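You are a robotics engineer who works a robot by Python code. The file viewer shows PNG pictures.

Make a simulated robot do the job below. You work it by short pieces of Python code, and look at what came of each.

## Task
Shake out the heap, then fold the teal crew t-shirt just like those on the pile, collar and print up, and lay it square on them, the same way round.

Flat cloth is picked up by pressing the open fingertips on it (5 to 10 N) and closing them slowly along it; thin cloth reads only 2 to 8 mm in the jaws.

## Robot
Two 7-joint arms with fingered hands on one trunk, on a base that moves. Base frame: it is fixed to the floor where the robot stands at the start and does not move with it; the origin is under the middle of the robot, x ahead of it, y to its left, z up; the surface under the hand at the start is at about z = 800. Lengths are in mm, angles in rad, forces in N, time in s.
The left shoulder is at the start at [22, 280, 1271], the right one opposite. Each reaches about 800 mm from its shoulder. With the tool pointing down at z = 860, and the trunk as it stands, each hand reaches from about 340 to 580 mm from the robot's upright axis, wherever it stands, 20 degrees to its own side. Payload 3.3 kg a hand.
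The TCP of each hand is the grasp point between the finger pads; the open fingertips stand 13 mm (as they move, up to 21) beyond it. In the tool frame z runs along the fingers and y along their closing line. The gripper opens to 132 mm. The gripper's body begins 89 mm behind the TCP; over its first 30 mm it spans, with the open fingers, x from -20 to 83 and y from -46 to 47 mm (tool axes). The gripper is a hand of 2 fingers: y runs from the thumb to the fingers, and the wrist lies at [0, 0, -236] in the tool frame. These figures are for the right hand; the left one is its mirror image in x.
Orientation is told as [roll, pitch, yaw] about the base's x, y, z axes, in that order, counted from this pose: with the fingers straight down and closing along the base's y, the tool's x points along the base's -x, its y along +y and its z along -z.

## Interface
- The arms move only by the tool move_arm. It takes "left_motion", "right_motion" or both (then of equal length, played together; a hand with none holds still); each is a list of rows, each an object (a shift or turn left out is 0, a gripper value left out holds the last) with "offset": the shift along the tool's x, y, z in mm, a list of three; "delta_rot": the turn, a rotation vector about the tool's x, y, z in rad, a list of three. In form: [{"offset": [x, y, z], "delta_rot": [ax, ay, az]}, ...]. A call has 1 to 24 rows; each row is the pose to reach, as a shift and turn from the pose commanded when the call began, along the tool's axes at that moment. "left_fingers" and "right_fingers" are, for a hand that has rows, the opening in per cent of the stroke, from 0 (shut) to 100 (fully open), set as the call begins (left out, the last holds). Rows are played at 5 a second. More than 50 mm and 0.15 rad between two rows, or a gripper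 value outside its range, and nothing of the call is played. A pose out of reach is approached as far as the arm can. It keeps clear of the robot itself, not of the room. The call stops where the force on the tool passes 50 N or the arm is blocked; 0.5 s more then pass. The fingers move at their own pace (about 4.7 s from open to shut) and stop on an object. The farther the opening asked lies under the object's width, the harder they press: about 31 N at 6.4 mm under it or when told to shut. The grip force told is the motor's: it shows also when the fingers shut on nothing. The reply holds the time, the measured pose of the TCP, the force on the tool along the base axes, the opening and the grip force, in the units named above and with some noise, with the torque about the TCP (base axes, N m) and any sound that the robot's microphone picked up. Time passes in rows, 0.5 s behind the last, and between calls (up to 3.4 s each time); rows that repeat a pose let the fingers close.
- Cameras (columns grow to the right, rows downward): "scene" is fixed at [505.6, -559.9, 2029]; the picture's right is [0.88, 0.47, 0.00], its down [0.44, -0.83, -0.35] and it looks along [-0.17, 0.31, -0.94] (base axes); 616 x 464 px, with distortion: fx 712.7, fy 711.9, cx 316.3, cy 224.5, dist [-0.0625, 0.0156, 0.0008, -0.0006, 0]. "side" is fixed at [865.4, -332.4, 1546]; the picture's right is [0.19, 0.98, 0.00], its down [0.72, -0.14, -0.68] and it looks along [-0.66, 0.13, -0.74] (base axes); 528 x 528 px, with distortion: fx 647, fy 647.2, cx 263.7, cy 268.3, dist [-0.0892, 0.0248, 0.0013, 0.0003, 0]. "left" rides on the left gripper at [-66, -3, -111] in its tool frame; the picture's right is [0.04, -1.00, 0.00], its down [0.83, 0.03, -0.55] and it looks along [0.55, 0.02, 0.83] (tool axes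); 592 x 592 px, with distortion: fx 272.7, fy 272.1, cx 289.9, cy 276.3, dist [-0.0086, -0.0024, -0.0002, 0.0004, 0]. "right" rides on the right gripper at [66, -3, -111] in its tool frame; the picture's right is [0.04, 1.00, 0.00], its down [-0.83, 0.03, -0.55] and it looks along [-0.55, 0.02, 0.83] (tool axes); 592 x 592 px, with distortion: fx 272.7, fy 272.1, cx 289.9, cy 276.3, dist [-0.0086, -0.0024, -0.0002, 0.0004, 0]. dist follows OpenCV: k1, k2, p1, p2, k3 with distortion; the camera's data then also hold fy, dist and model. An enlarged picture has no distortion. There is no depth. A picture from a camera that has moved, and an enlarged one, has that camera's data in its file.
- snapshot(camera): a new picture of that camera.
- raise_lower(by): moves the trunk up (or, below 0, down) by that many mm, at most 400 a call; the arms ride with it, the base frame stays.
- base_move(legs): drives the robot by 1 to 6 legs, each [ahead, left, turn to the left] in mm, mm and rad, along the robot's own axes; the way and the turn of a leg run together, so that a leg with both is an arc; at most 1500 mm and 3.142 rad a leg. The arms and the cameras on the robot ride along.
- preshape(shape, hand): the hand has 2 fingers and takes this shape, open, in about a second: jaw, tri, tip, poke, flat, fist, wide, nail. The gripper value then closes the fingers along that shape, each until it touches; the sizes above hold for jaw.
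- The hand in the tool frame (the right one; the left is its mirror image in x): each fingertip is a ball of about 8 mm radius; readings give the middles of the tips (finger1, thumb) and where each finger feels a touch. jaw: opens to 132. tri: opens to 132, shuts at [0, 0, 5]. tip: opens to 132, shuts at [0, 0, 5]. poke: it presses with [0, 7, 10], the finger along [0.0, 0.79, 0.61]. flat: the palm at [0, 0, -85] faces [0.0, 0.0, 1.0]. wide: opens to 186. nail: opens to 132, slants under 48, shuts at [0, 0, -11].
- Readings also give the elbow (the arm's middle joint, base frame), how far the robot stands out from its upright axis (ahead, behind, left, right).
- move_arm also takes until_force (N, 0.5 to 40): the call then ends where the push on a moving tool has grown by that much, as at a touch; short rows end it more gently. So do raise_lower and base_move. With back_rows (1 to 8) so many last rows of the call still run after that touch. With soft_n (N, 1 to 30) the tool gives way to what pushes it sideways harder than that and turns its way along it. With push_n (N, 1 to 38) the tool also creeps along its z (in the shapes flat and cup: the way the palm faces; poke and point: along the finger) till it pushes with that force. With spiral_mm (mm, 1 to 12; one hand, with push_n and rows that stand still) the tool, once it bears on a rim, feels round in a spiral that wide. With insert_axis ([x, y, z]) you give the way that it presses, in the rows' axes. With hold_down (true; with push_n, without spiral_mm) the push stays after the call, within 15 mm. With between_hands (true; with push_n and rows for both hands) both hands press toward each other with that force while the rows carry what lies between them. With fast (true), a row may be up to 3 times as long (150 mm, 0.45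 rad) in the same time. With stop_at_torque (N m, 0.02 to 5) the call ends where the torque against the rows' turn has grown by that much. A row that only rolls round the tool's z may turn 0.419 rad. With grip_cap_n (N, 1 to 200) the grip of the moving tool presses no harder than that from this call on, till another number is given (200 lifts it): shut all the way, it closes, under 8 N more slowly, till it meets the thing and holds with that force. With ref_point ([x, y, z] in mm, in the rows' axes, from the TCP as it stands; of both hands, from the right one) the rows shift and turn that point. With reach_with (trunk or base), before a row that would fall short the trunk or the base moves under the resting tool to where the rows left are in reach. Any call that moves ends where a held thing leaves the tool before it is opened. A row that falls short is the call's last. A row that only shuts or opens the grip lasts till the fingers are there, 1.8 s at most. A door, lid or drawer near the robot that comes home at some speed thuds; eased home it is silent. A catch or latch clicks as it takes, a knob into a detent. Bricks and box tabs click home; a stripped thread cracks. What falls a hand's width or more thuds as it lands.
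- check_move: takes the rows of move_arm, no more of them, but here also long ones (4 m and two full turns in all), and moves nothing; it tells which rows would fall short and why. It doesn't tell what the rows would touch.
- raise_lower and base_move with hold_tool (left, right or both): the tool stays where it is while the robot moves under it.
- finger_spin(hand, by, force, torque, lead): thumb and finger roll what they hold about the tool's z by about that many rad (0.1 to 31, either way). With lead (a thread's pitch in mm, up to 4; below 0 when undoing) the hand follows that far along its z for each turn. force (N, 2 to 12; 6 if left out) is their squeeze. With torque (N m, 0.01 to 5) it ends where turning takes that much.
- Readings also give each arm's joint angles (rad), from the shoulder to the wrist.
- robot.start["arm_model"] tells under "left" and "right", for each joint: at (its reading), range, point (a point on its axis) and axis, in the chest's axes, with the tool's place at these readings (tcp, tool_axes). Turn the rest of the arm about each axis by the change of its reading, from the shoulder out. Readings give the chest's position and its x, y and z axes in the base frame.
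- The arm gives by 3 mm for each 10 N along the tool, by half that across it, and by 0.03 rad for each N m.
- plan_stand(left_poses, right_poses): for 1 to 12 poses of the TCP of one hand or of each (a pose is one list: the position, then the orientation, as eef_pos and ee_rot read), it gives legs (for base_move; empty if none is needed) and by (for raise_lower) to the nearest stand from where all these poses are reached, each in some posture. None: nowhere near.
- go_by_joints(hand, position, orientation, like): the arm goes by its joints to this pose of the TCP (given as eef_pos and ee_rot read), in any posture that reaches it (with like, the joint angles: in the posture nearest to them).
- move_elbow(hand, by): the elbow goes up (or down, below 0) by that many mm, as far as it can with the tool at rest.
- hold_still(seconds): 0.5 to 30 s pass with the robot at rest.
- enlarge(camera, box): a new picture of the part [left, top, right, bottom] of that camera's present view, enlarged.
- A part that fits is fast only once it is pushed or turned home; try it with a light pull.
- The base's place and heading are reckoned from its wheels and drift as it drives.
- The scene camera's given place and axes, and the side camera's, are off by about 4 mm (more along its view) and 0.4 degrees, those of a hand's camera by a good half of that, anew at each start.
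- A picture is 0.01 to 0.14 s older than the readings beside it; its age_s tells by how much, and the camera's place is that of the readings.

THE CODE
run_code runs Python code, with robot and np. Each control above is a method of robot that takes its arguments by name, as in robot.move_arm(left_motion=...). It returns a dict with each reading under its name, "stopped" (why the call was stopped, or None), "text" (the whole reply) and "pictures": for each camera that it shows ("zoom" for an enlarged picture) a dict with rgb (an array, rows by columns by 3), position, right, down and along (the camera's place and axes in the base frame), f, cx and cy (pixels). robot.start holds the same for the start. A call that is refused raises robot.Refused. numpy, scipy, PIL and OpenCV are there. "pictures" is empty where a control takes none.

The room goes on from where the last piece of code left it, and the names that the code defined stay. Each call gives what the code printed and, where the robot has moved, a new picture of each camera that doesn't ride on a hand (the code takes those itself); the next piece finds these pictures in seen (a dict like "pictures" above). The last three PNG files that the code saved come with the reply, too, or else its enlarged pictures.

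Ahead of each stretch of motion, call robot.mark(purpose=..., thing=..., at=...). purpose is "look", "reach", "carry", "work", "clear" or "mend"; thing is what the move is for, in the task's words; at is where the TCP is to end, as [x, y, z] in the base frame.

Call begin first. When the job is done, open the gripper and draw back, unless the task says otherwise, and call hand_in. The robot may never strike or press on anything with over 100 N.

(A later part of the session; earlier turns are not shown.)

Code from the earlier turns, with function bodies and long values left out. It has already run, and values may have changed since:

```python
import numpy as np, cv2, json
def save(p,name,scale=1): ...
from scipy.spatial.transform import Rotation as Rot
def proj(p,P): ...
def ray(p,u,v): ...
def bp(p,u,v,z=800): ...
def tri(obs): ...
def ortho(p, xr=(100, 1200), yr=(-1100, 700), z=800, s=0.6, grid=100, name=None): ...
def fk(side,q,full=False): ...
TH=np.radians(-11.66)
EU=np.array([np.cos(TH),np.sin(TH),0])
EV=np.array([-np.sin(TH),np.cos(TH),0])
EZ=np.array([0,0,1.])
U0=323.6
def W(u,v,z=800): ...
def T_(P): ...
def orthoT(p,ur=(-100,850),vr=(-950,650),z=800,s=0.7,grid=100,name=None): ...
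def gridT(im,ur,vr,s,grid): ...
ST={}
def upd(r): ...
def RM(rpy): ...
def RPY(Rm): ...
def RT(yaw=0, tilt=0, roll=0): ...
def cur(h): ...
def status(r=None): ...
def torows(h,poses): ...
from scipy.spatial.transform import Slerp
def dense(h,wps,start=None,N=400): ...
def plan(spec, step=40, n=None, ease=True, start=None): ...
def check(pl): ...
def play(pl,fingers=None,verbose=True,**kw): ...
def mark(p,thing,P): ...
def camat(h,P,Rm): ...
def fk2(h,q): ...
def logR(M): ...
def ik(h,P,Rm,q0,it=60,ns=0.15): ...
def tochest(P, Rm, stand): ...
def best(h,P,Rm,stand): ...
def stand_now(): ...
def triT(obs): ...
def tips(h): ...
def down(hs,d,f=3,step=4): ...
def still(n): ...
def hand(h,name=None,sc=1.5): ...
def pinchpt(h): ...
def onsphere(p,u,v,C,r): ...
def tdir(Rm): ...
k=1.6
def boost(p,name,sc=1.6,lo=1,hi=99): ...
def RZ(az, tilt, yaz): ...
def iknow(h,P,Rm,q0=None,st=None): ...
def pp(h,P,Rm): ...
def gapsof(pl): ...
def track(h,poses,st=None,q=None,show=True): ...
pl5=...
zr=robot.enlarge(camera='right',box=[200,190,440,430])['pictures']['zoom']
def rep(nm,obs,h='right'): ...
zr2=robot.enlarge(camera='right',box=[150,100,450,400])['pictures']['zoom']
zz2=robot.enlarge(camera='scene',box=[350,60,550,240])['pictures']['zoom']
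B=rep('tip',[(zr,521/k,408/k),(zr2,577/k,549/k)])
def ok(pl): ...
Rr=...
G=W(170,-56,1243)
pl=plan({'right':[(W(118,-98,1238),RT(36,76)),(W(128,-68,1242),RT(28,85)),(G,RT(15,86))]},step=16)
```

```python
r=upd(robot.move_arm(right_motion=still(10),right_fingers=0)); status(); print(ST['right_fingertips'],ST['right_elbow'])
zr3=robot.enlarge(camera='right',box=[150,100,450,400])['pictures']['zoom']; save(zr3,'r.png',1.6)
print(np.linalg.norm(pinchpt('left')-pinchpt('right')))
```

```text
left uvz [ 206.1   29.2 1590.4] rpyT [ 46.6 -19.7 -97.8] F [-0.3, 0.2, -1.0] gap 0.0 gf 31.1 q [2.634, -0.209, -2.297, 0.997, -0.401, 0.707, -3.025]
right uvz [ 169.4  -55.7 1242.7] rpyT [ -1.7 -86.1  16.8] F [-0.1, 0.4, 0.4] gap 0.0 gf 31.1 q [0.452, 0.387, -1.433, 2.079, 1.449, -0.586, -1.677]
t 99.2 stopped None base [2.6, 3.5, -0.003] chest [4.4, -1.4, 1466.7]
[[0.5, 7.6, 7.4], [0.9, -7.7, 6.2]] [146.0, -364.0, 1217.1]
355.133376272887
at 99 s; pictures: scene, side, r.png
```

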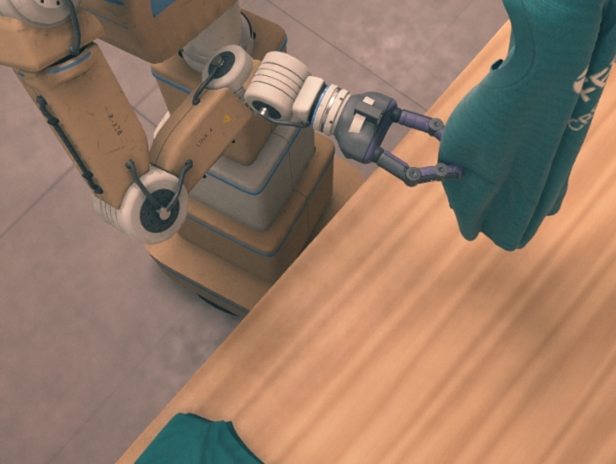

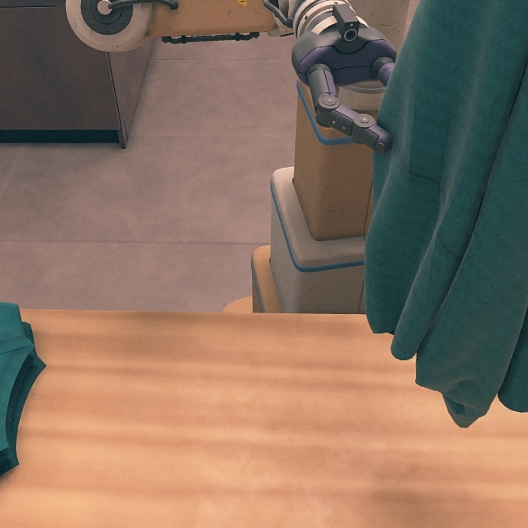

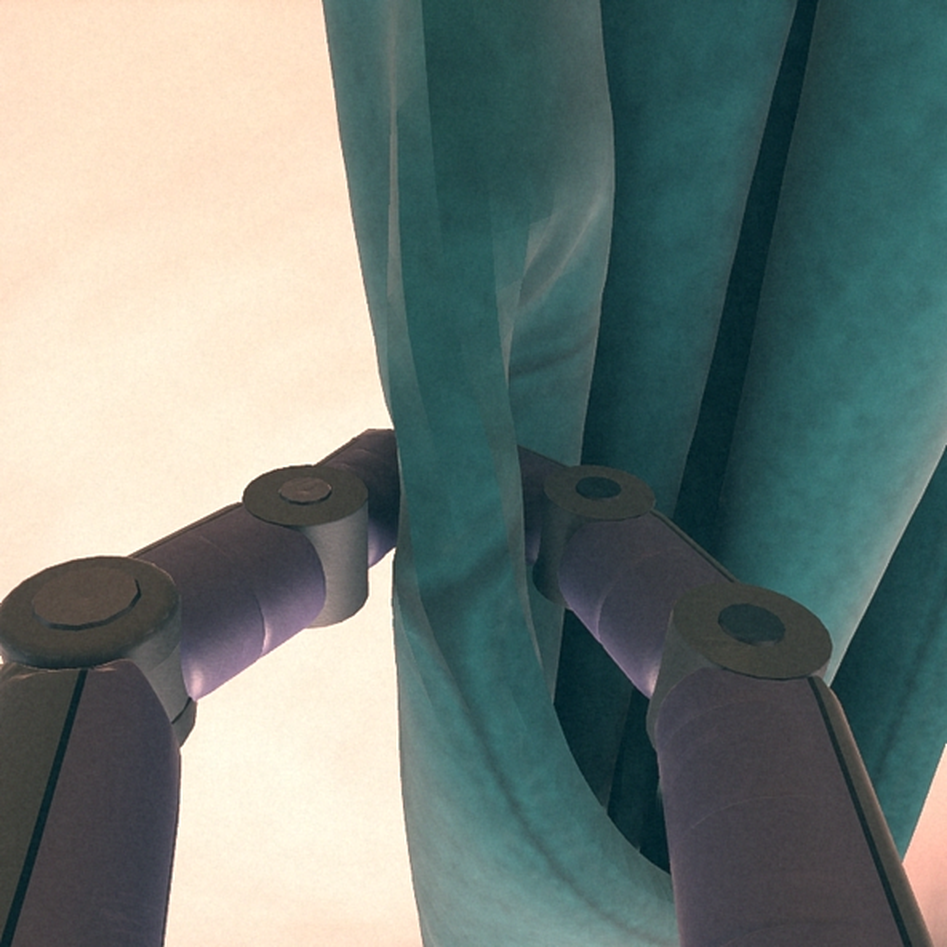

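```python
def arcpath(n):
    A0=pinchpt('left'); B0=pinchpt('right'); Rl0=cur('left')[1]; Rr0=cur('right')[1]
    A1=W(215,70,1545); d1=W(185,-292,1545)-A1; d0=B0-A0
    ax=np.cross(d0,d1); ang=np.arctan2(np.linalg.norm(ax),d0@d1); ax/=np.linalg.norm(ax)
    sl=Slerp([0,1],Rot.from_matrix([Rl0,RZ(-20,45,25)])); sr=Slerp([0,1],Rot.from_matrix([Rr0,RZ(22,58,125)]))
    w=np.ones(n); w[0]=w[-1]=.5; out={'left':[],'right':[]}
    for t in np.cumsum(w)/w.sum():
        t=min(t,1); A=A0+(A1-A0)*t; Ln=355+5*t-22*np.sin(np.pi*t)
        B=A+Rot.from_rotvec(ax*ang*t).apply(d0/np.linalg.norm(d0))*Ln
        for h,X,s in(('left',A,sl),('right',B,sr)):
            Rm=s(t).as_matrix(); out[h].append((X-Rm@np.mean(ST[h+'_fingertips'],0),Rm))
    return out
pl=arcpath(18); print(gapsof(pl)); track('left',pl['left']); track('right',pl['right']); ok(pl)
```

```text
[353, 349, 345, 342, 340, 337, 336, 335, 335, 336, 337, 339, 342, 345, 349, 353, 357, 360]
left maxerr 0.0 minmargin 0.11 qend [ 2.6  -0.19 -2.36  1.06 -0.43  0.7  -2.84]
right maxerr 23.2 minmargin 0.00 qend [ 2.67  1.23 -1.72  2.   -1.4   0.12  0.27]
18 rows; right hand would fall short: row 6, 7, 8, 9, 10, 11, 12, 13, 14, 15, 16, 17, 18 (row 6: joint 4 at its end (1 is at the shoulder); short by 17.0 mm and 0.035 rad; another posture of the arm reaches the last pose; with reach_with the robot looks for a place from which the rows are in reach)
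left fingertips at the last pose, as now bent (base frame): [[549.0, -38.0, 1550.0], [535.0, -40.0, 1542.0]]
right fingertips at the last pose, as now bent (base frame): [[436.0, -378.0, 1543.0], [442.0, -392.0, 1549.0]]
at 99 s; pictures: scene, side
```

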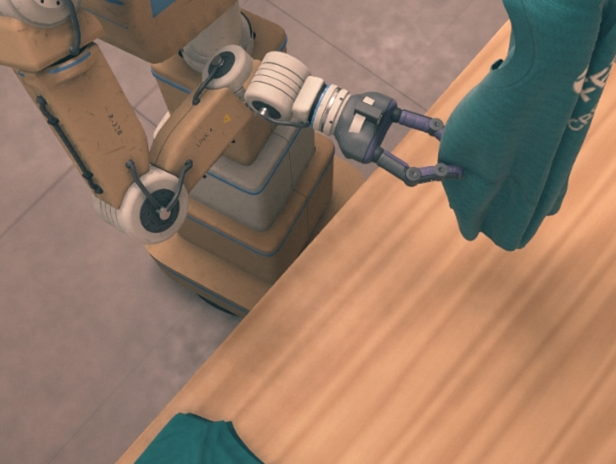

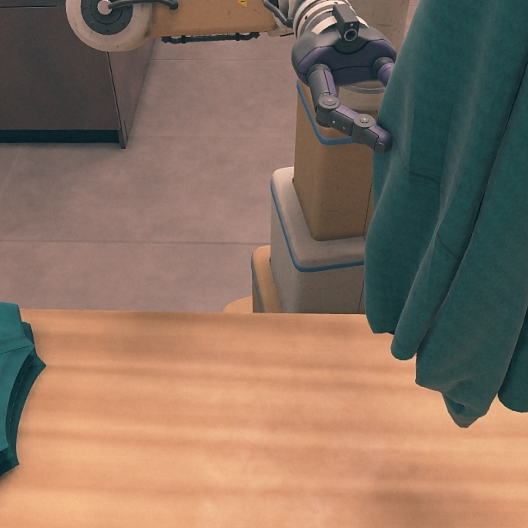

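```python
def arcpath(n,A1,B1,Rl1,Rr1,bow=0,slack=22):
    A0=pinchpt('left'); B0=pinchpt('right'); Rl0=cur('left')[1]; Rr0=cur('right')[1]
    d1=B1-A1; d0=B0-A0; L0=np.linalg.norm(d0); L1=np.linalg.norm(d1)
    ax=np.cross(d0,d1); ang=np.arctan2(np.linalg.norm(ax),d0@d1); ax/=np.linalg.norm(ax)
    sl=Slerp([0,1],Rot.from_matrix([Rl0,Rl1])); sr=Slerp([0,1],Rot.from_matrix([Rr0,Rr1]))
    w=np.ones(n); w[0]=w[-1]=.5; out={'left':[],'right':[]}
    for t in np.cumsum(w)/w.sum():
        t=min(t,1); A=A0+(A1-A0)*t; Ln=L0+(L1-L0)*t-slack*np.sin(np.pi*t)
        d=Rot.from_rotvec(ax*ang*t).apply(d0/L0)*Ln+EU*bow*np.sin(np.pi*t); B=A+d/np.linalg.norm(d)*Ln
        for h,X,s in(('left',A,sl),('right',B,sr)):
            Rm=s(t).as_matrix(); out[h].append((X-Rm@np.mean(ST[h+'_fingertips'],0),Rm))
    return out
for bow,ub,tl in((40,265,55),(60,280,50),(70,290,45)):
    pl=arcpath(18,W(240,110,1550),W(ub,-248,1550),RZ(-20,48,28),RZ(15,tl,115),bow); print(gapsof(pl)[-1]); track('left',pl['left']); track('right',pl['right'])
    if ok(pl):
        mark('work','spread the teal t-shirt by both shoulders',pl['right'][-1][0])
        r=play(pl); upd(robot.hold_still(seconds=1.5))
        pr5=hand('right','r.png'); pl5=hand('left','l.png'); break
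```

```text
358
left maxerr 0.0 minmargin 0.11 qend [ 2.56 -0.11 -2.41  1.06 -0.38  0.65 -2.89]
right maxerr 0.0 minmargin 0.22 qend [ 2.6   0.89 -1.93  1.69 -1.23  0.04  0.47]
18 rows; every row is in reach
left fingertips at the last pose, as now bent (base frame): [[582.0, -3.0, 1555.0], [567.0, -6.0, 1546.0]]
right fingertips at the last pose, as now bent (base frame): [[524.0, -354.0, 1549.0], [527.0, -369.0, 1553.0]]
left uvz [ 235.7  113.5 1555.9] rpyT [ 41.9 -26.  -83.5] F [-0.5, -0.1, -0.2] gap 0.0 gf 30.9 q [2.571, -0.082, -2.361, 1.098, -0.438, 0.623, -2.922]
right uvz [ 259.1 -248.3 1555.1] rpyT [-23.2 -51.6  43.2] F [-0.1, 0.9, -0.8] gap 0.0 gf 31.1 q [2.368, 0.908, -1.518, 1.679, -1.473, -0.082, 0.429]
t 104.0 stopped None base [2.6, 3.5, -0.003] chest [5.1, -2.4, 1467.2]
at 106 s; pictures: scene, side, r.png, l.png
```

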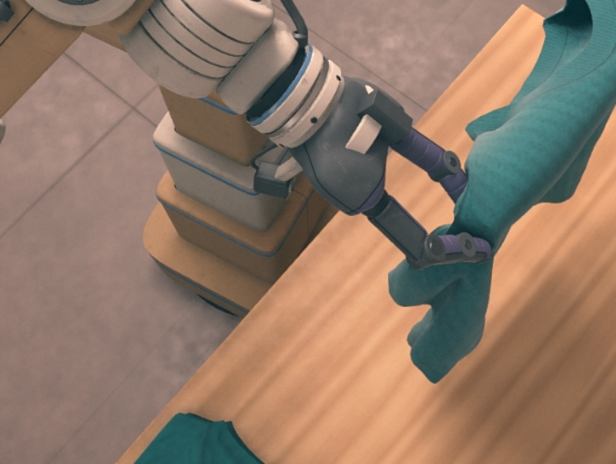

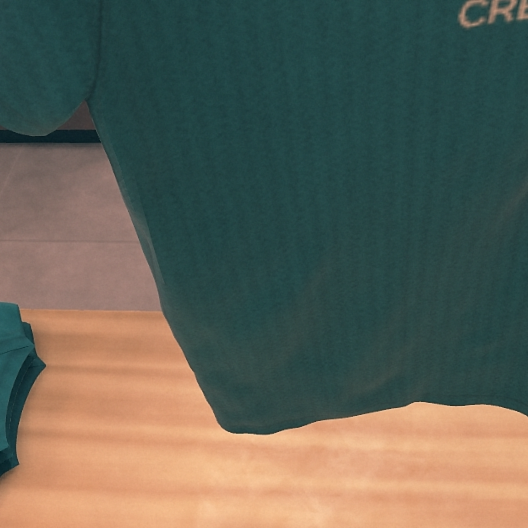

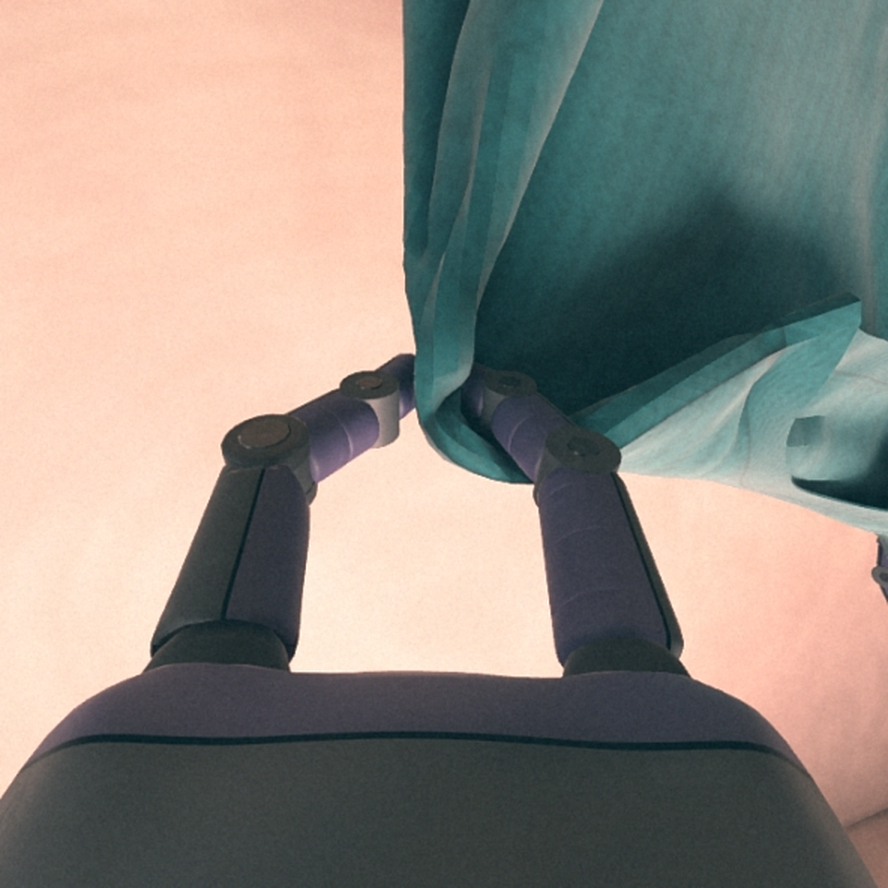

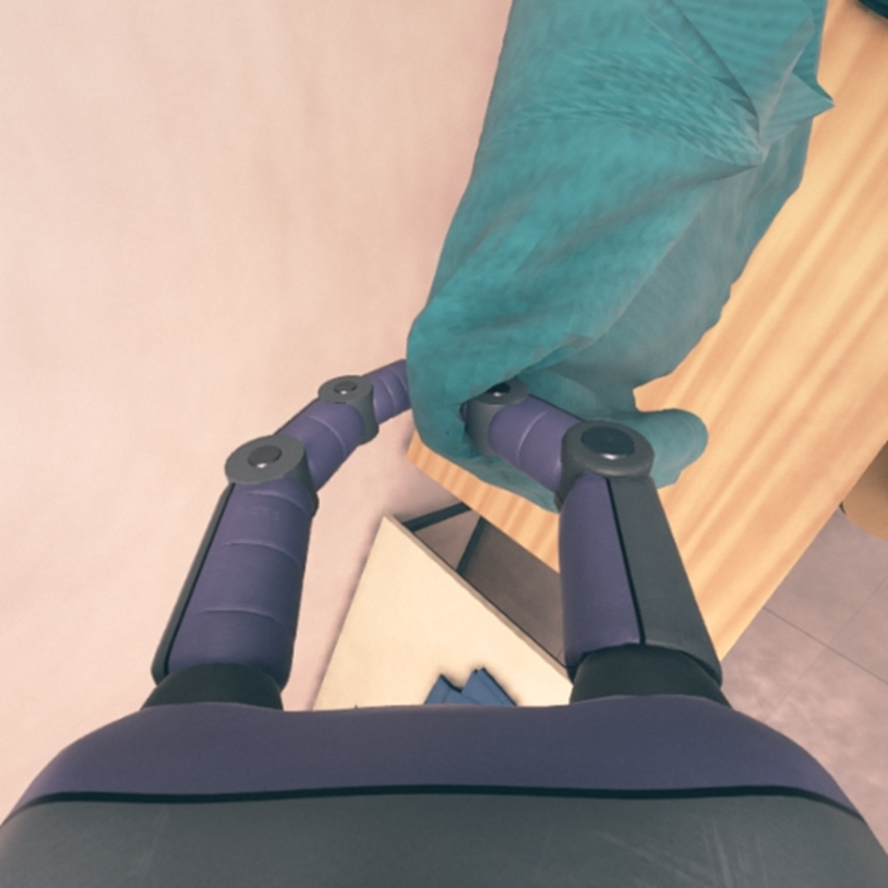

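```python
def onu(p,a,b,u):
    d=ray(p,a,b); o=p['position']; return T_(o+d*((u+U0-o@EU)/(d@EU))).round(0)
s_=seen['side']; c_=seen['scene']
print('hem corner',triT([(s_,228,432),(c_,430,381)]))
for nm,uv in[('pit',(90,100)),('hem corner',(228,432)),('hem mid',(420,402)),('C',(470,12)),('cuff',(35,135))]: print(nm,onu(s_,*uv,255))
zz=robot.enlarge(camera='scene',box=[370,0,616,400])['pictures']['zoom']; save(zz,'a.png',1.6)
import itertools
def bestq(h,P,Rm,st,q0):
    p,r_=tochest(P,Rm,st); return ik(h,p,r_,q0,it=40)
qL=np.array(ST['left_joint angles']); qR=np.array(ST['right_joint angles'])
for hd,ub,dv in[(-15,-215,0),(-20,-230,-50),(-25,-240,-60),(-30,-245,-100),(-35,-250,-110)]:
    o=[]
    for cz,z,tl,tr in((1467,1500,60,50),(1467,1280,50,30),(1167,980,45,20),(1167,830,40,10)):
        st=(ub,0,hd,cz)
        a=bestq('left',W(452,dv,z),RZ(-20,tl,60),st,[2,0.2,-1.9,1,-0.6,0.3,-2.6]); b=bestq('right',W(85,dv,z),RZ(35,tr,100),st,[2,0.4,-2,1.7,-1.1,0.2,1])
        o.append('L e%.0f m%.2f q2 %.2f q4 %.2f| R e%.0f m%.2f q2 %.2f'%(a[1],a[2],a[0][1],a[0][3],b[1],b[2],b[0][1]))
    print(hd,ub,dv); print('   '+'\n   '.join(o))
```

```text
hem corner (array([ 307. , -208.3,  994.7]), array([23.1, 23.1]))
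pit [ 255. -260. 1329.]
hem corner [ 255. -193.  920.]
hem mid [255.   1. 985.]
C [ 255.  -43. 1387.]
cuff [ 255. -301. 1304.]
-15 -215 0
   L e0 m0.51 q2 0.29 q4 1.32| R e0 m0.43 q2 0.17
   L e0 m0.51 q2 0.32 q4 1.35| R e0 m0.27 q2 -0.13
   L e0 m0.53 q2 0.27 q4 1.25| R e0 m0.21 q2 -0.20
   L e0 m0.42 q2 0.17 q4 0.97| R e0 m0.04 q2 -0.36
-20 -230 -50
   L e0 m0.51 q2 0.23 q4 1.21| R e0 m0.44 q2 0.29
   L e0 m0.54 q2 0.27 q4 1.25| R e0 m0.39 q2 -0.01
   L e0 m0.55 q2 0.22 q4 1.13| R e0 m0.30 q2 -0.10
   L e0 m0.44 q2 0.11 q4 0.83| R e0 m0.12 q2 -0.28
-25 -240 -60
   L e0 m0.46 q2 0.32 q4 1.27| R e0 m0.53 q2 0.25
   L e0 m0.57 q2 0.38 q4 1.32| R e0 m0.36 q2 -0.04
   L e0 m0.54 q2 0.33 q4 1.21| R e0 m0.25 q2 -0.15
   L e0 m0.47 q2 0.24 q4 0.94| R e0 m0.06 q2 -0.34
-30 -245 -100
   L e0 m0.41 q2 0.31 q4 1.24| R e0 m0.59 q2 0.30
   L e0 m0.53 q2 0.38 q4 1.29| R e0 m0.42 q2 0.02
   L e0 m0.50 q2 0.34 q4 1.18| R e0 m0.28 q2 -0.12
   L e0 m0.50 q2 0.25 q4 0.90| R e0 m0.08 q2 -0.32
-35 -250 -110
   L e0 m0.35 q2 0.41 q4 1.33| R e0 m0.64 q2 0.24
   L e0 m0.48 q2 0.50 q4 1.38| R e0 m0.36 q2 -0.04
   L e0 m0.46 q2 0.45 q4 1.28| R e0 m0.21 q2 -0.19
   L e0 m0.54 q2 0.39 q4 1.03| R e0 m0.00 q2 -0.40
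at 106 s; pictures: a.png
```

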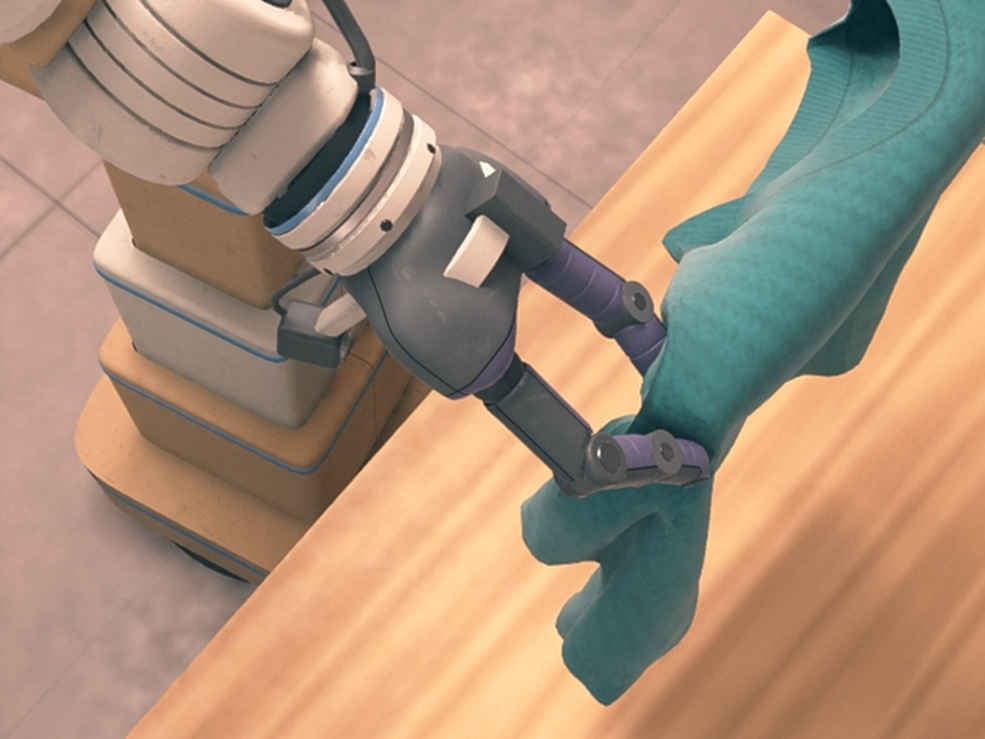

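```python
def remap(P,Rm,stA,stB):
    # the pose that, at stand stB, is the same to the robot as (P,Rm) at stand stA
    p,r_=tochest(P,Rm,stA); Rc=Rot.from_euler('z',TH+np.radians(stB[2])).as_matrix()
    return W(stB[0],stB[1],stB[3])+Rc@p,Rc@r_
def tcpfor(h,X,Rm): return (X-Rm@np.mean(ST[h+'_fingertips'],0),Rm)
SA=(-228,270,-22,1467); UL,UR=438,74
def lay(dv,z,tl,tr,st,yl=42): return {'left':tcpfor('left',W(UL,st[1]+dv,z),RZ(-25,tl,yl)),'right':tcpfor('right',W(UR,st[1]+dv,z),RZ(55,tr,105))}
k0=lay(70,1480,55,45,SA); now=stand_now()
e={h:remap(*k0[h],SA,now) for h in k0}; print({h:T_(e[h][0]).round(0) for h in e})
pl=arcpath(18,pp('left',*e['left']),pp('right',*e['right']),e['left'][1],e['right'][1],0,slack=8); print(gapsof(pl))
qs={h:track(h,pl[h])[0] for h in pl}; good=ok(pl)
for nm,a,b,st in[('stroke',k0,lay(-110,1240,48,30,SA),SA),('low',lay(-110,940,48,30,SA[:3]+(1167,)),lay(-140,835,48,28,SA[:3]+(1167,)),SA[:3]+(1167,))]:
    p_=plan({h:[b[h]] for h in b},start=a); print(nm)
    for h in p_: qs[h]=track(h,p_[h],st,qs[h])[0]
```

```text
{'left': array([ 194.,  425., 1484.]), 'right': array([-104.,  219., 1485.])}
[358, 357, 356, 355, 354, 354, 353, 353, 353, 354, 354, 355, 356, 358, 359, 361, 363, 364]
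left maxerr 0.0 minmargin 0.11 qend [ 2.46  0.69 -2.17  1.65 -0.9  -0.07 -2.87]
right maxerr 0.0 minmargin 0.20 qend [ 2.39 -0.02 -1.47  1.74 -0.76  0.28  1.77]
18 rows; every row is in reach
left fingertips at the last pose, as now bent (base frame): [[603.0, 316.0, 1482.0], [595.0, 303.0, 1475.0]]
right fingertips at the last pose, as now bent (base frame): [[254.0, 179.0, 1485.0], [261.0, 168.0, 1478.0]]
stroke
left maxerr 0.0 minmargin 0.16 qend [ 1.81  0.14 -2.14  1.18 -0.73 -0.31 -2.67]
right maxerr 0.0 minmargin 0.40 qend [ 1.91  0.3  -1.81  2.08 -0.82 -0.01  1.25]
low
left maxerr 0.0 minmargin 0.26 qend [ 1.53 -0.04 -2.24  0.84 -0.55 -0.3  -2.74]
right maxerr 0.0 minmargin 0.44 qend [ 1.59  0.35 -1.85  1.98 -0.83 -0.21  0.95]
at 106 s; pictures: scene, side
```

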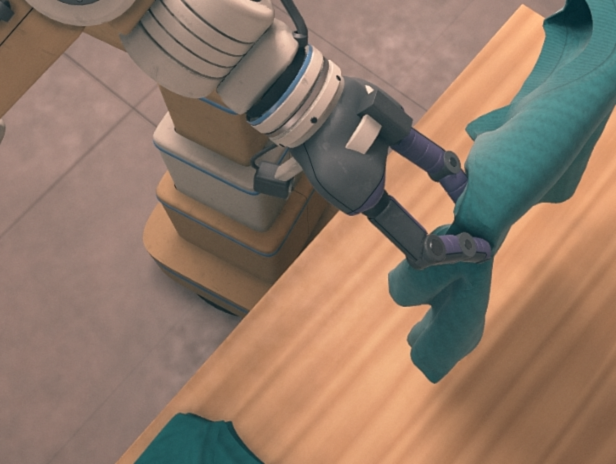

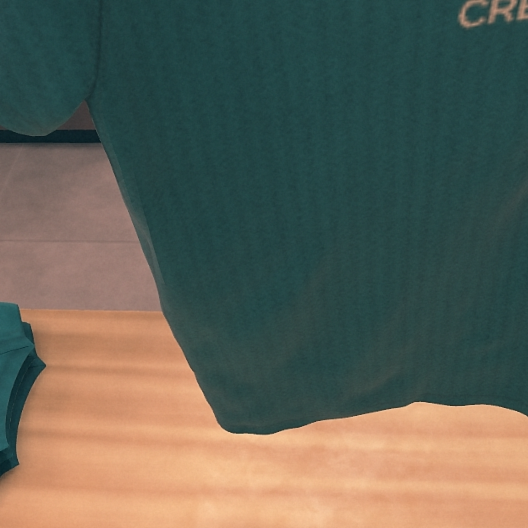

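```python
def basepose():
    x,y,a=ST['robot x, y, heading']; t=T_([x,y,0]); return np.array([t[0],t[1],np.degrees(a-TH)])
def legto(u,v,hd):
    x,y,a=ST['robot x, y, heading']; G=W(u,v,0); d=np.array([G[0]-x,G[1]-y]); c,s=np.cos(a),np.sin(a)
    d=np.array([c*d[0]+s*d[1],-s*d[0]+c*d[1]]); th=np.radians(hd)+TH-a
    if abs(th)>1e-4:
        V=np.array([[np.sin(th),-(1-np.cos(th))],[1-np.cos(th),np.sin(th)]])/th; d=np.linalg.solve(V,d)
    return [float(d[0]),float(d[1]),float(th)]
def drive(u,v,hd,**kw):
    r=upd(robot.base_move(legs=[legto(u,v,hd)],**kw)); print('base',basepose().round(1),r['stopped']); return r
mark('carry','teal t-shirt, to lay it face down along the table',k0['right'][0])
r=play(pl)
pr5=hand('right','r.png'); pl5=hand('left','l.png')
print(legto(-232,270,-22))
```

```text
left uvz [ 194.   428.1 1481.3] rpyT [ 39.8 -41.1 -43.5] F [-3.5, -0.7, -0.9] gap 0.0 gf 30.6 q [2.512, 0.67, -2.244, 1.663, -0.852, -0.044, -2.841]
right uvz [-107.2  222.1 1486.1] rpyT [ 37.5 -26.8  29.5] F [2.3, 0.7, -1.0] gap 0.0 gf 30.7 q [2.36, -0.03, -1.403, 1.737, -0.84, 0.272, 1.756]
t 110.3 stopped None base [2.6, 3.5, -0.003] chest [5.0, 3.1, 1466.8]
[65.94710400408529, 277.07779360413804, -0.5844778262212913]
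at 111 s; pictures: scene, side, r.png, l.png
```

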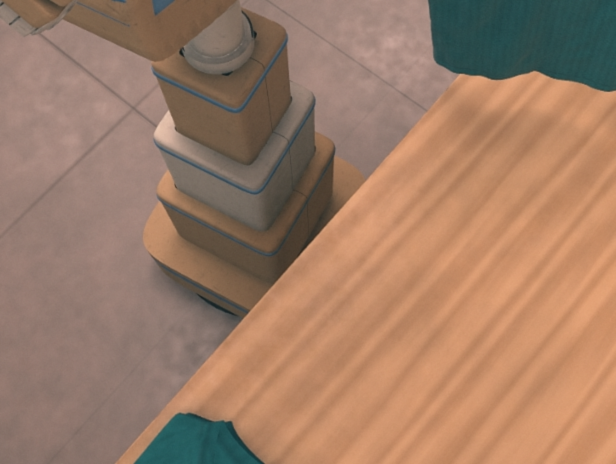

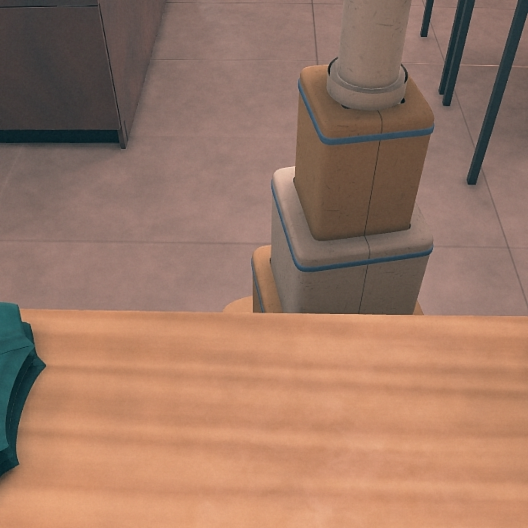

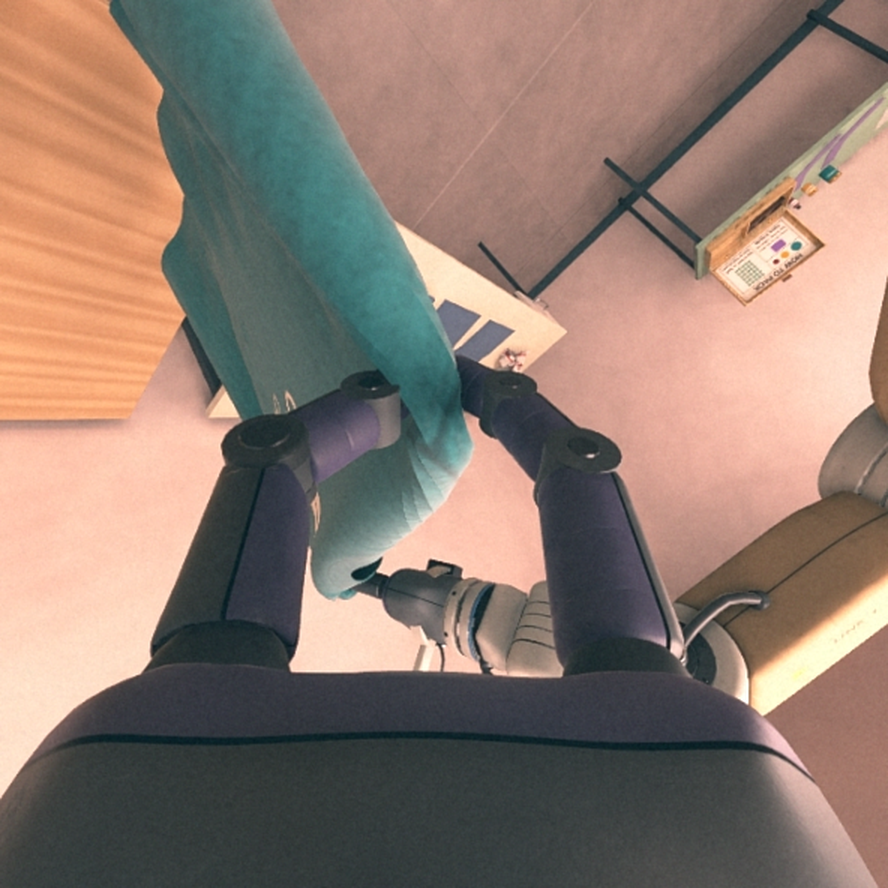

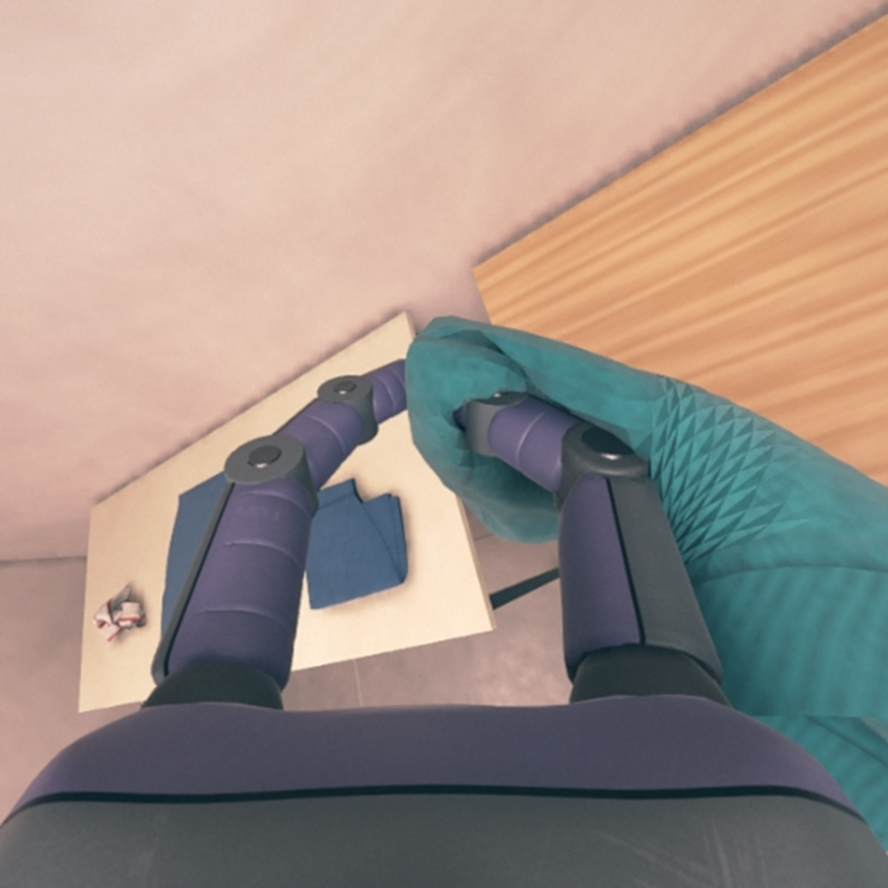

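```python
drive(-232,270,-22); status()
pr5=hand('right','r.png'); pl5=hand('left','l.png')
```

```text
base [-235.7  273.8  -21.3] None
left uvz [ 433.2  353.  1481.1] rpyT [ 39.8 -41.2 -76.3] F [-3.0, 1.0, -0.9] gap 0.0 gf 31.2 q [2.512, 0.674, -2.246, 1.663, -0.85, -0.044, -2.841]
right uvz [  68.8  343.6 1485.6] rpyT [ 37.4 -26.8  -3.4] F [2.4, -0.6, -0.8] gap 0.0 gf 31.0 q [2.358, -0.03, -1.405, 1.737, -0.84, 0.271, 1.754]
t 115.9 stopped None base [141.4, 250.4, -0.575] chest [148.9, 251.4, 1466.8]
at 117 s; pictures: scene, side, r.png, l.png
```

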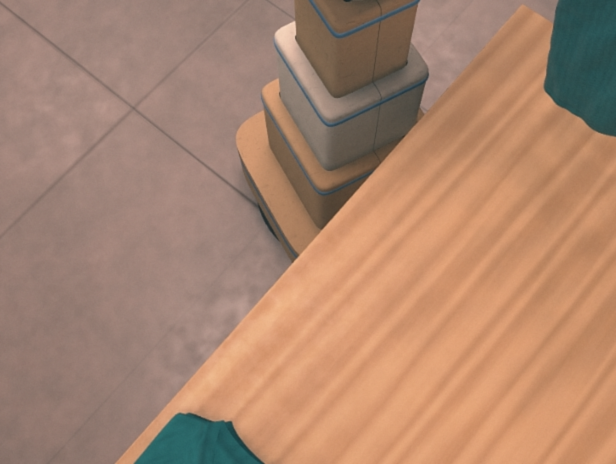

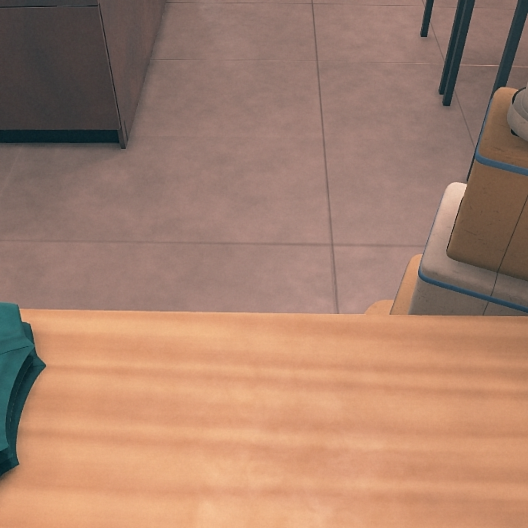

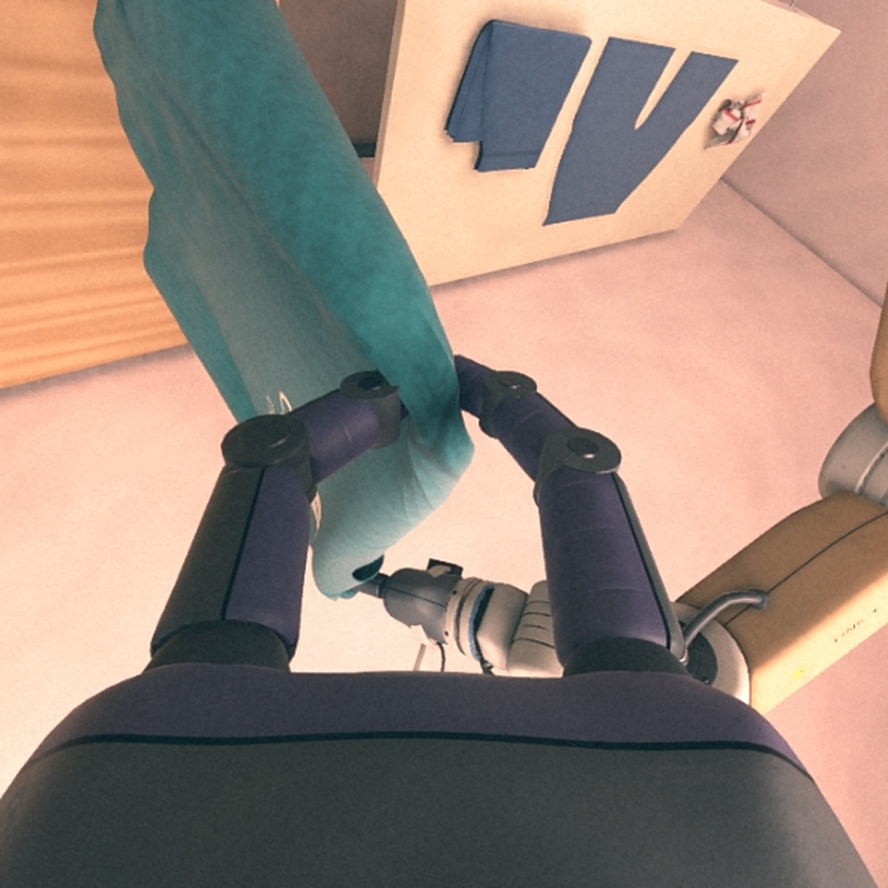

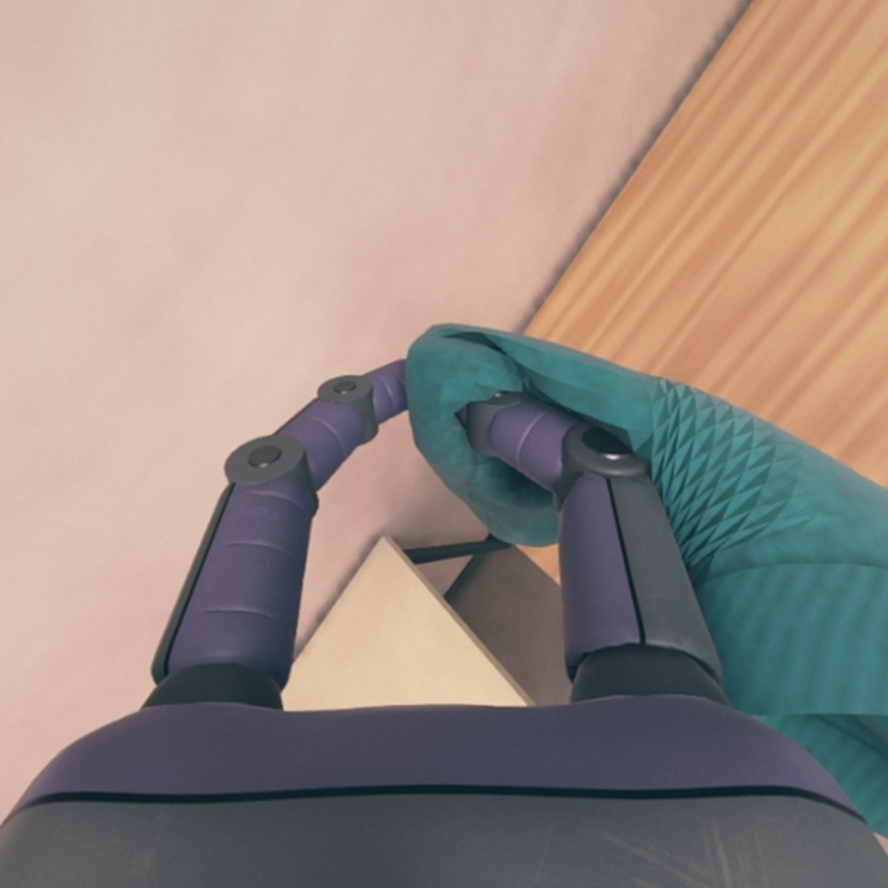

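```python
def onv(p,a,b,v):
    d=ray(p,a,b); o=p['position']; return T_(o+d*((v-o@EV)/(d@EV))).round(0)
for v in(310,345): print([onv(seen['scene'],*uv,v) for uv in[(546,90),(580,122),(615,135)]])
print([T_(bp(pr5,a/1.5,b/1.5,870)).round(0) for a,b in[(97,30),(153,188),(145,258)]])
UL,UR=438,80
def lay(vv,z,tl,tr,yl=42,yr=105): return {'left':tcpfor('left',W(UL,vv,z),RZ(-25,tl,yl)),'right':tcpfor('right',W(UR,vv,z),RZ(55,tr,yr))}
a=lay(335,1420,54,42); b=lay(160,1225,48,30)
pl=plan({h:[a[h],b[h]] for h in a},step=25); print(gapsof(pl)); ok(pl)
```

```text
[array([175., 310., 958.]), array([255., 310., 936.]), array([315., 310., 962.])]
[array([170., 345., 908.]), array([253., 345., 885.]), array([316., 345., 912.])]
[array([201., 332., 870.]), array([381., 340., 870.]), array([496., 299., 870.])]
[364, 360, 358, 356, 355, 353, 352, 352, 352, 352, 353, 354, 356, 357]
14 rows; every row is in reach
left fingertips at the last pose, as now bent (base frame): [[783.0, 2.0, 1229.0], [768.0, -5.0, 1223.0]]
right fingertips at the last pose, as now bent (base frame): [[425.0, 78.0, 1226.0], [425.0, 63.0, 1223.0]]
at 120 s; pictures: scene, side
```

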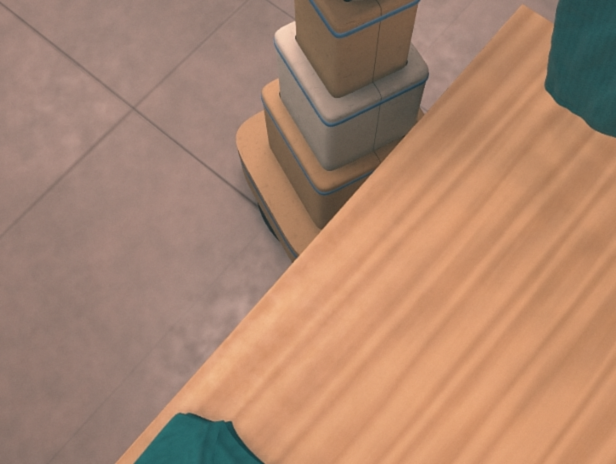

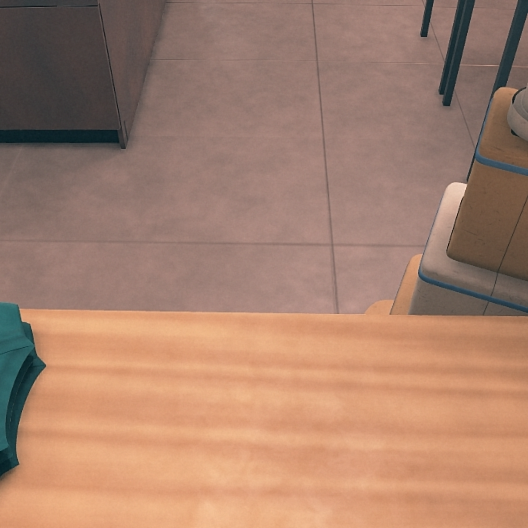

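```python
def lay(vv,z,tl,tr,yl=42,yr=105,dz=35,dv=0): return {'left':tcpfor('left',W(UL,vv+dv,z-dz),RZ(-25,tl,yl)),'right':tcpfor('right',W(UR,vv,z),RZ(55,tr,yr))}
UL,UR=436,80
a=lay(345,1418,54,42); b=lay(160,1225,48,30)
pl=plan({h:[a[h],b[h]] for h in a},step=20); print(gapsof(pl))
if ok(pl):
    mark('carry','teal t-shirt, laying it face down',b['right'][0])
    r=play(pl)
    pr5=hand('right','r.png'); pl5=hand('left','l.png'); orthoT(seen['scene'],(-100,650),(-500,600),name='a.png',s=0.9)
```

```text
[365, 363, 360, 359, 358, 357, 356, 356, 355, 355, 355, 355, 354, 354, 354, 355, 355, 356, 357, 357]
20 rows; every row is in reach
left fingertips at the last pose, as now bent (base frame): [[781.0, 3.0, 1194.0], [766.0, -4.0, 1188.0]]
right fingertips at the last pose, as now bent (base frame): [[425.0, 78.0, 1226.0], [425.0, 63.0, 1223.0]]
left uvz [ 429.9  156.8 1194.6] rpyT [ 31.2 -38.9 -69. ] F [-1.9, 0.7, -0.5] gap 0.0 gf 30.8 q [1.731, 0.082, -2.231, 1.141, -0.627, -0.346, -2.644]
right uvz [  76.9  151.5 1230.6] rpyT [ 22.3 -21.3   6.4] F [1.4, -0.4, -0.7] gap 0.0 gf 30.7 q [1.939, 0.3, -1.904, 2.093, -0.731, -0.044, 1.244]
t 124.7 stopped None base [141.3, 250.4, -0.575] chest [147.7, 247.2, 1466.4]
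at 126 s; pictures: scene, side, r.png, l.png, a.png
```

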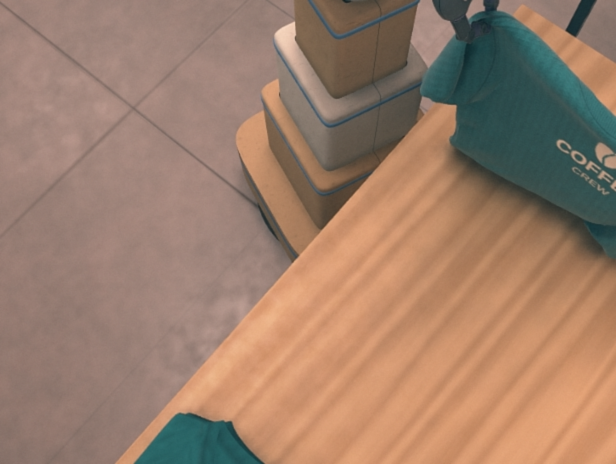

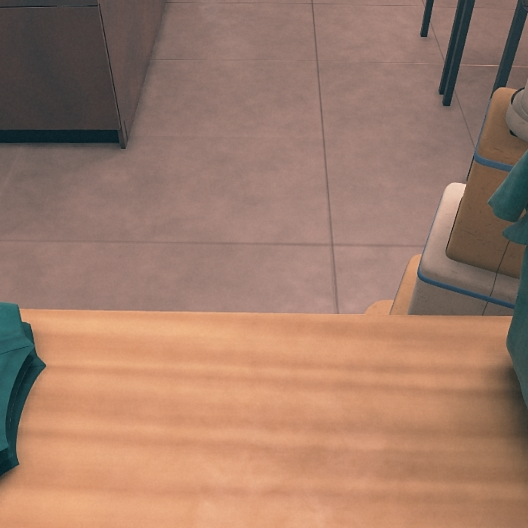

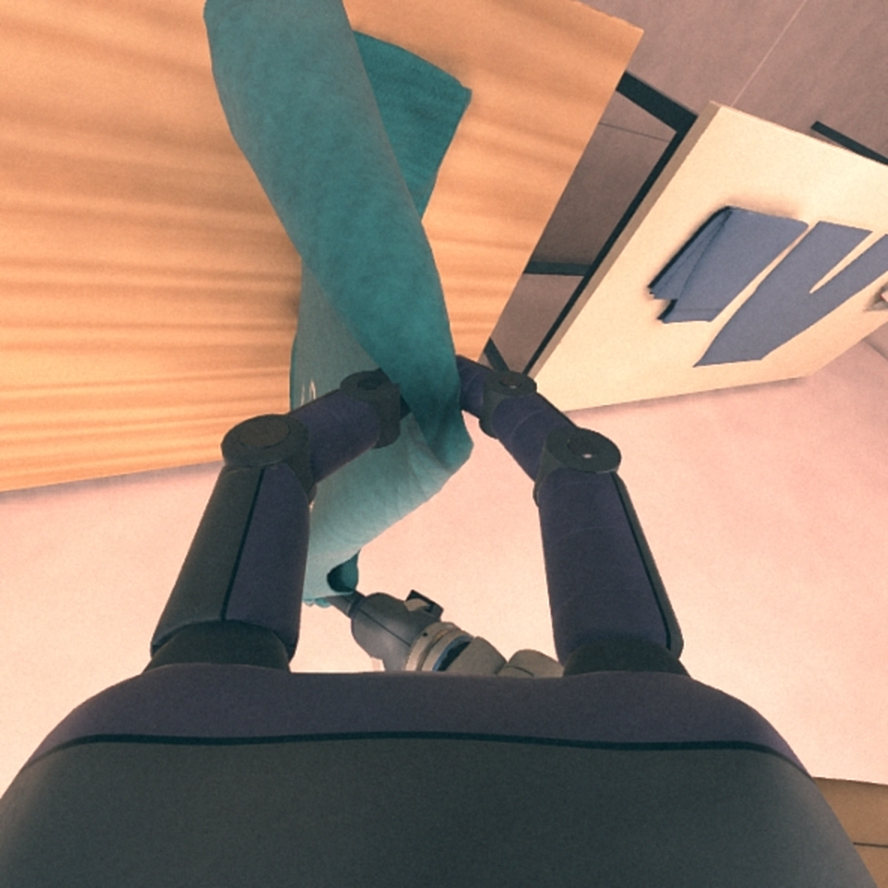

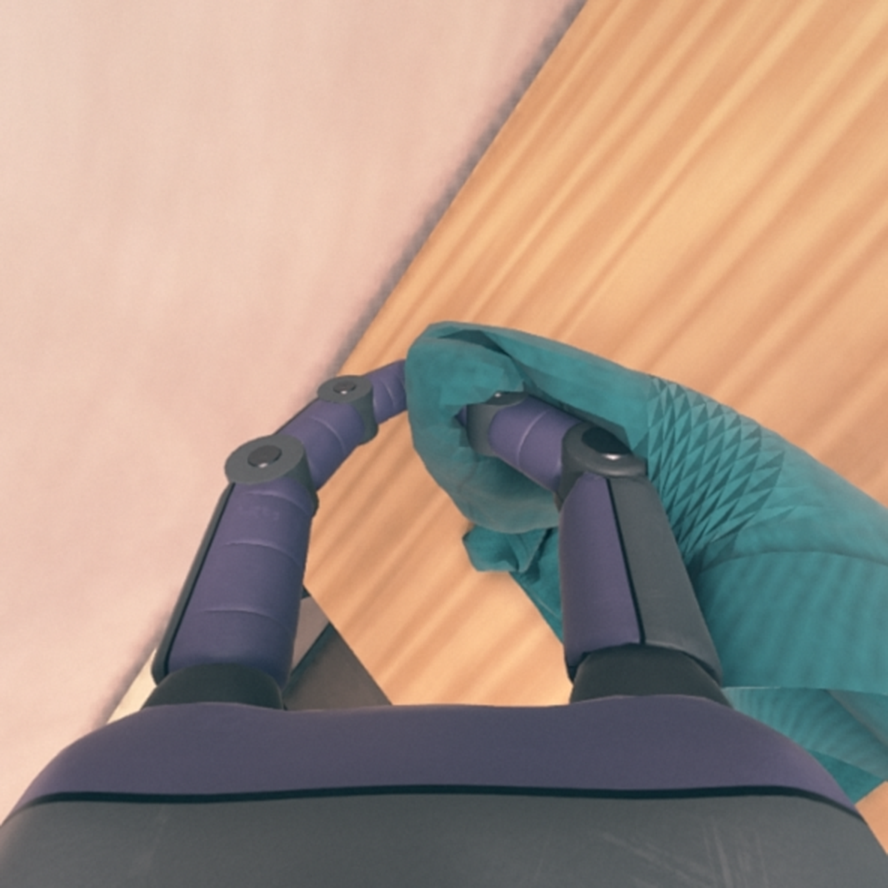

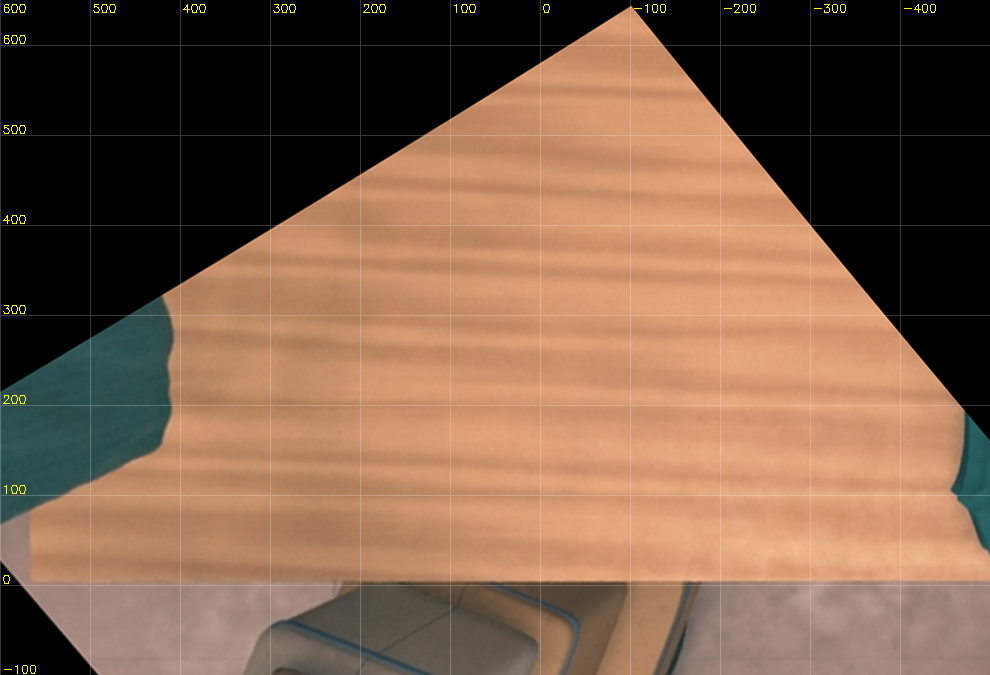

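```python
print('near hem',T_(bp(pr5,470/1.5,92/1.5)).round(0),'table corner',T_(bp(pr5,643/1.5,30/1.5)).round(0),'far',T_(bp(pl5,463/1.5,540/1.5,820)).round(0),T_(bp(pl5,303/1.5,587/1.5)).round(0))
b=basepose(); drive(-232,b[1]-130,b[2])
r=upd(robot.raise_lower(by=-280)); status()
pr5=hand('right','r.png'); pl5=hand('left','l.png'); ps=hand('scene'); orthoT(ps,(-100,650),(-500,600),name='a.png',s=0.9);
```

```text
near hem [ 95. 362. 800.] table corner [ -2. 552. 800.] far [471. 324. 820.] [622. 568. 800.]
base [-228.9  145.4  -21.5] None
left uvz [434.2  27.9 915.9] rpyT [ 31.3 -39.  -69.1] F [-1.4, 0.5, 0.2] gap 0.0 gf 30.9 q [1.791, 0.086, -2.251, 1.194, -0.63, -0.356, -2.602]
right uvz [ 81.8  21.3 951. ] rpyT [ 21.9 -21.2   6.6] F [1.3, -0.3, -0.5] gap 0.0 gf 31.0 q [1.607, 0.328, -1.417, 2.08, -1.223, -0.136, 1.173]
t 131.9 stopped None base [122.1, 123.4, -0.579] chest [130.7, 117.0, 1184.3]
at 133 s; pictures: scene, side, r.png, l.png, a.png
```

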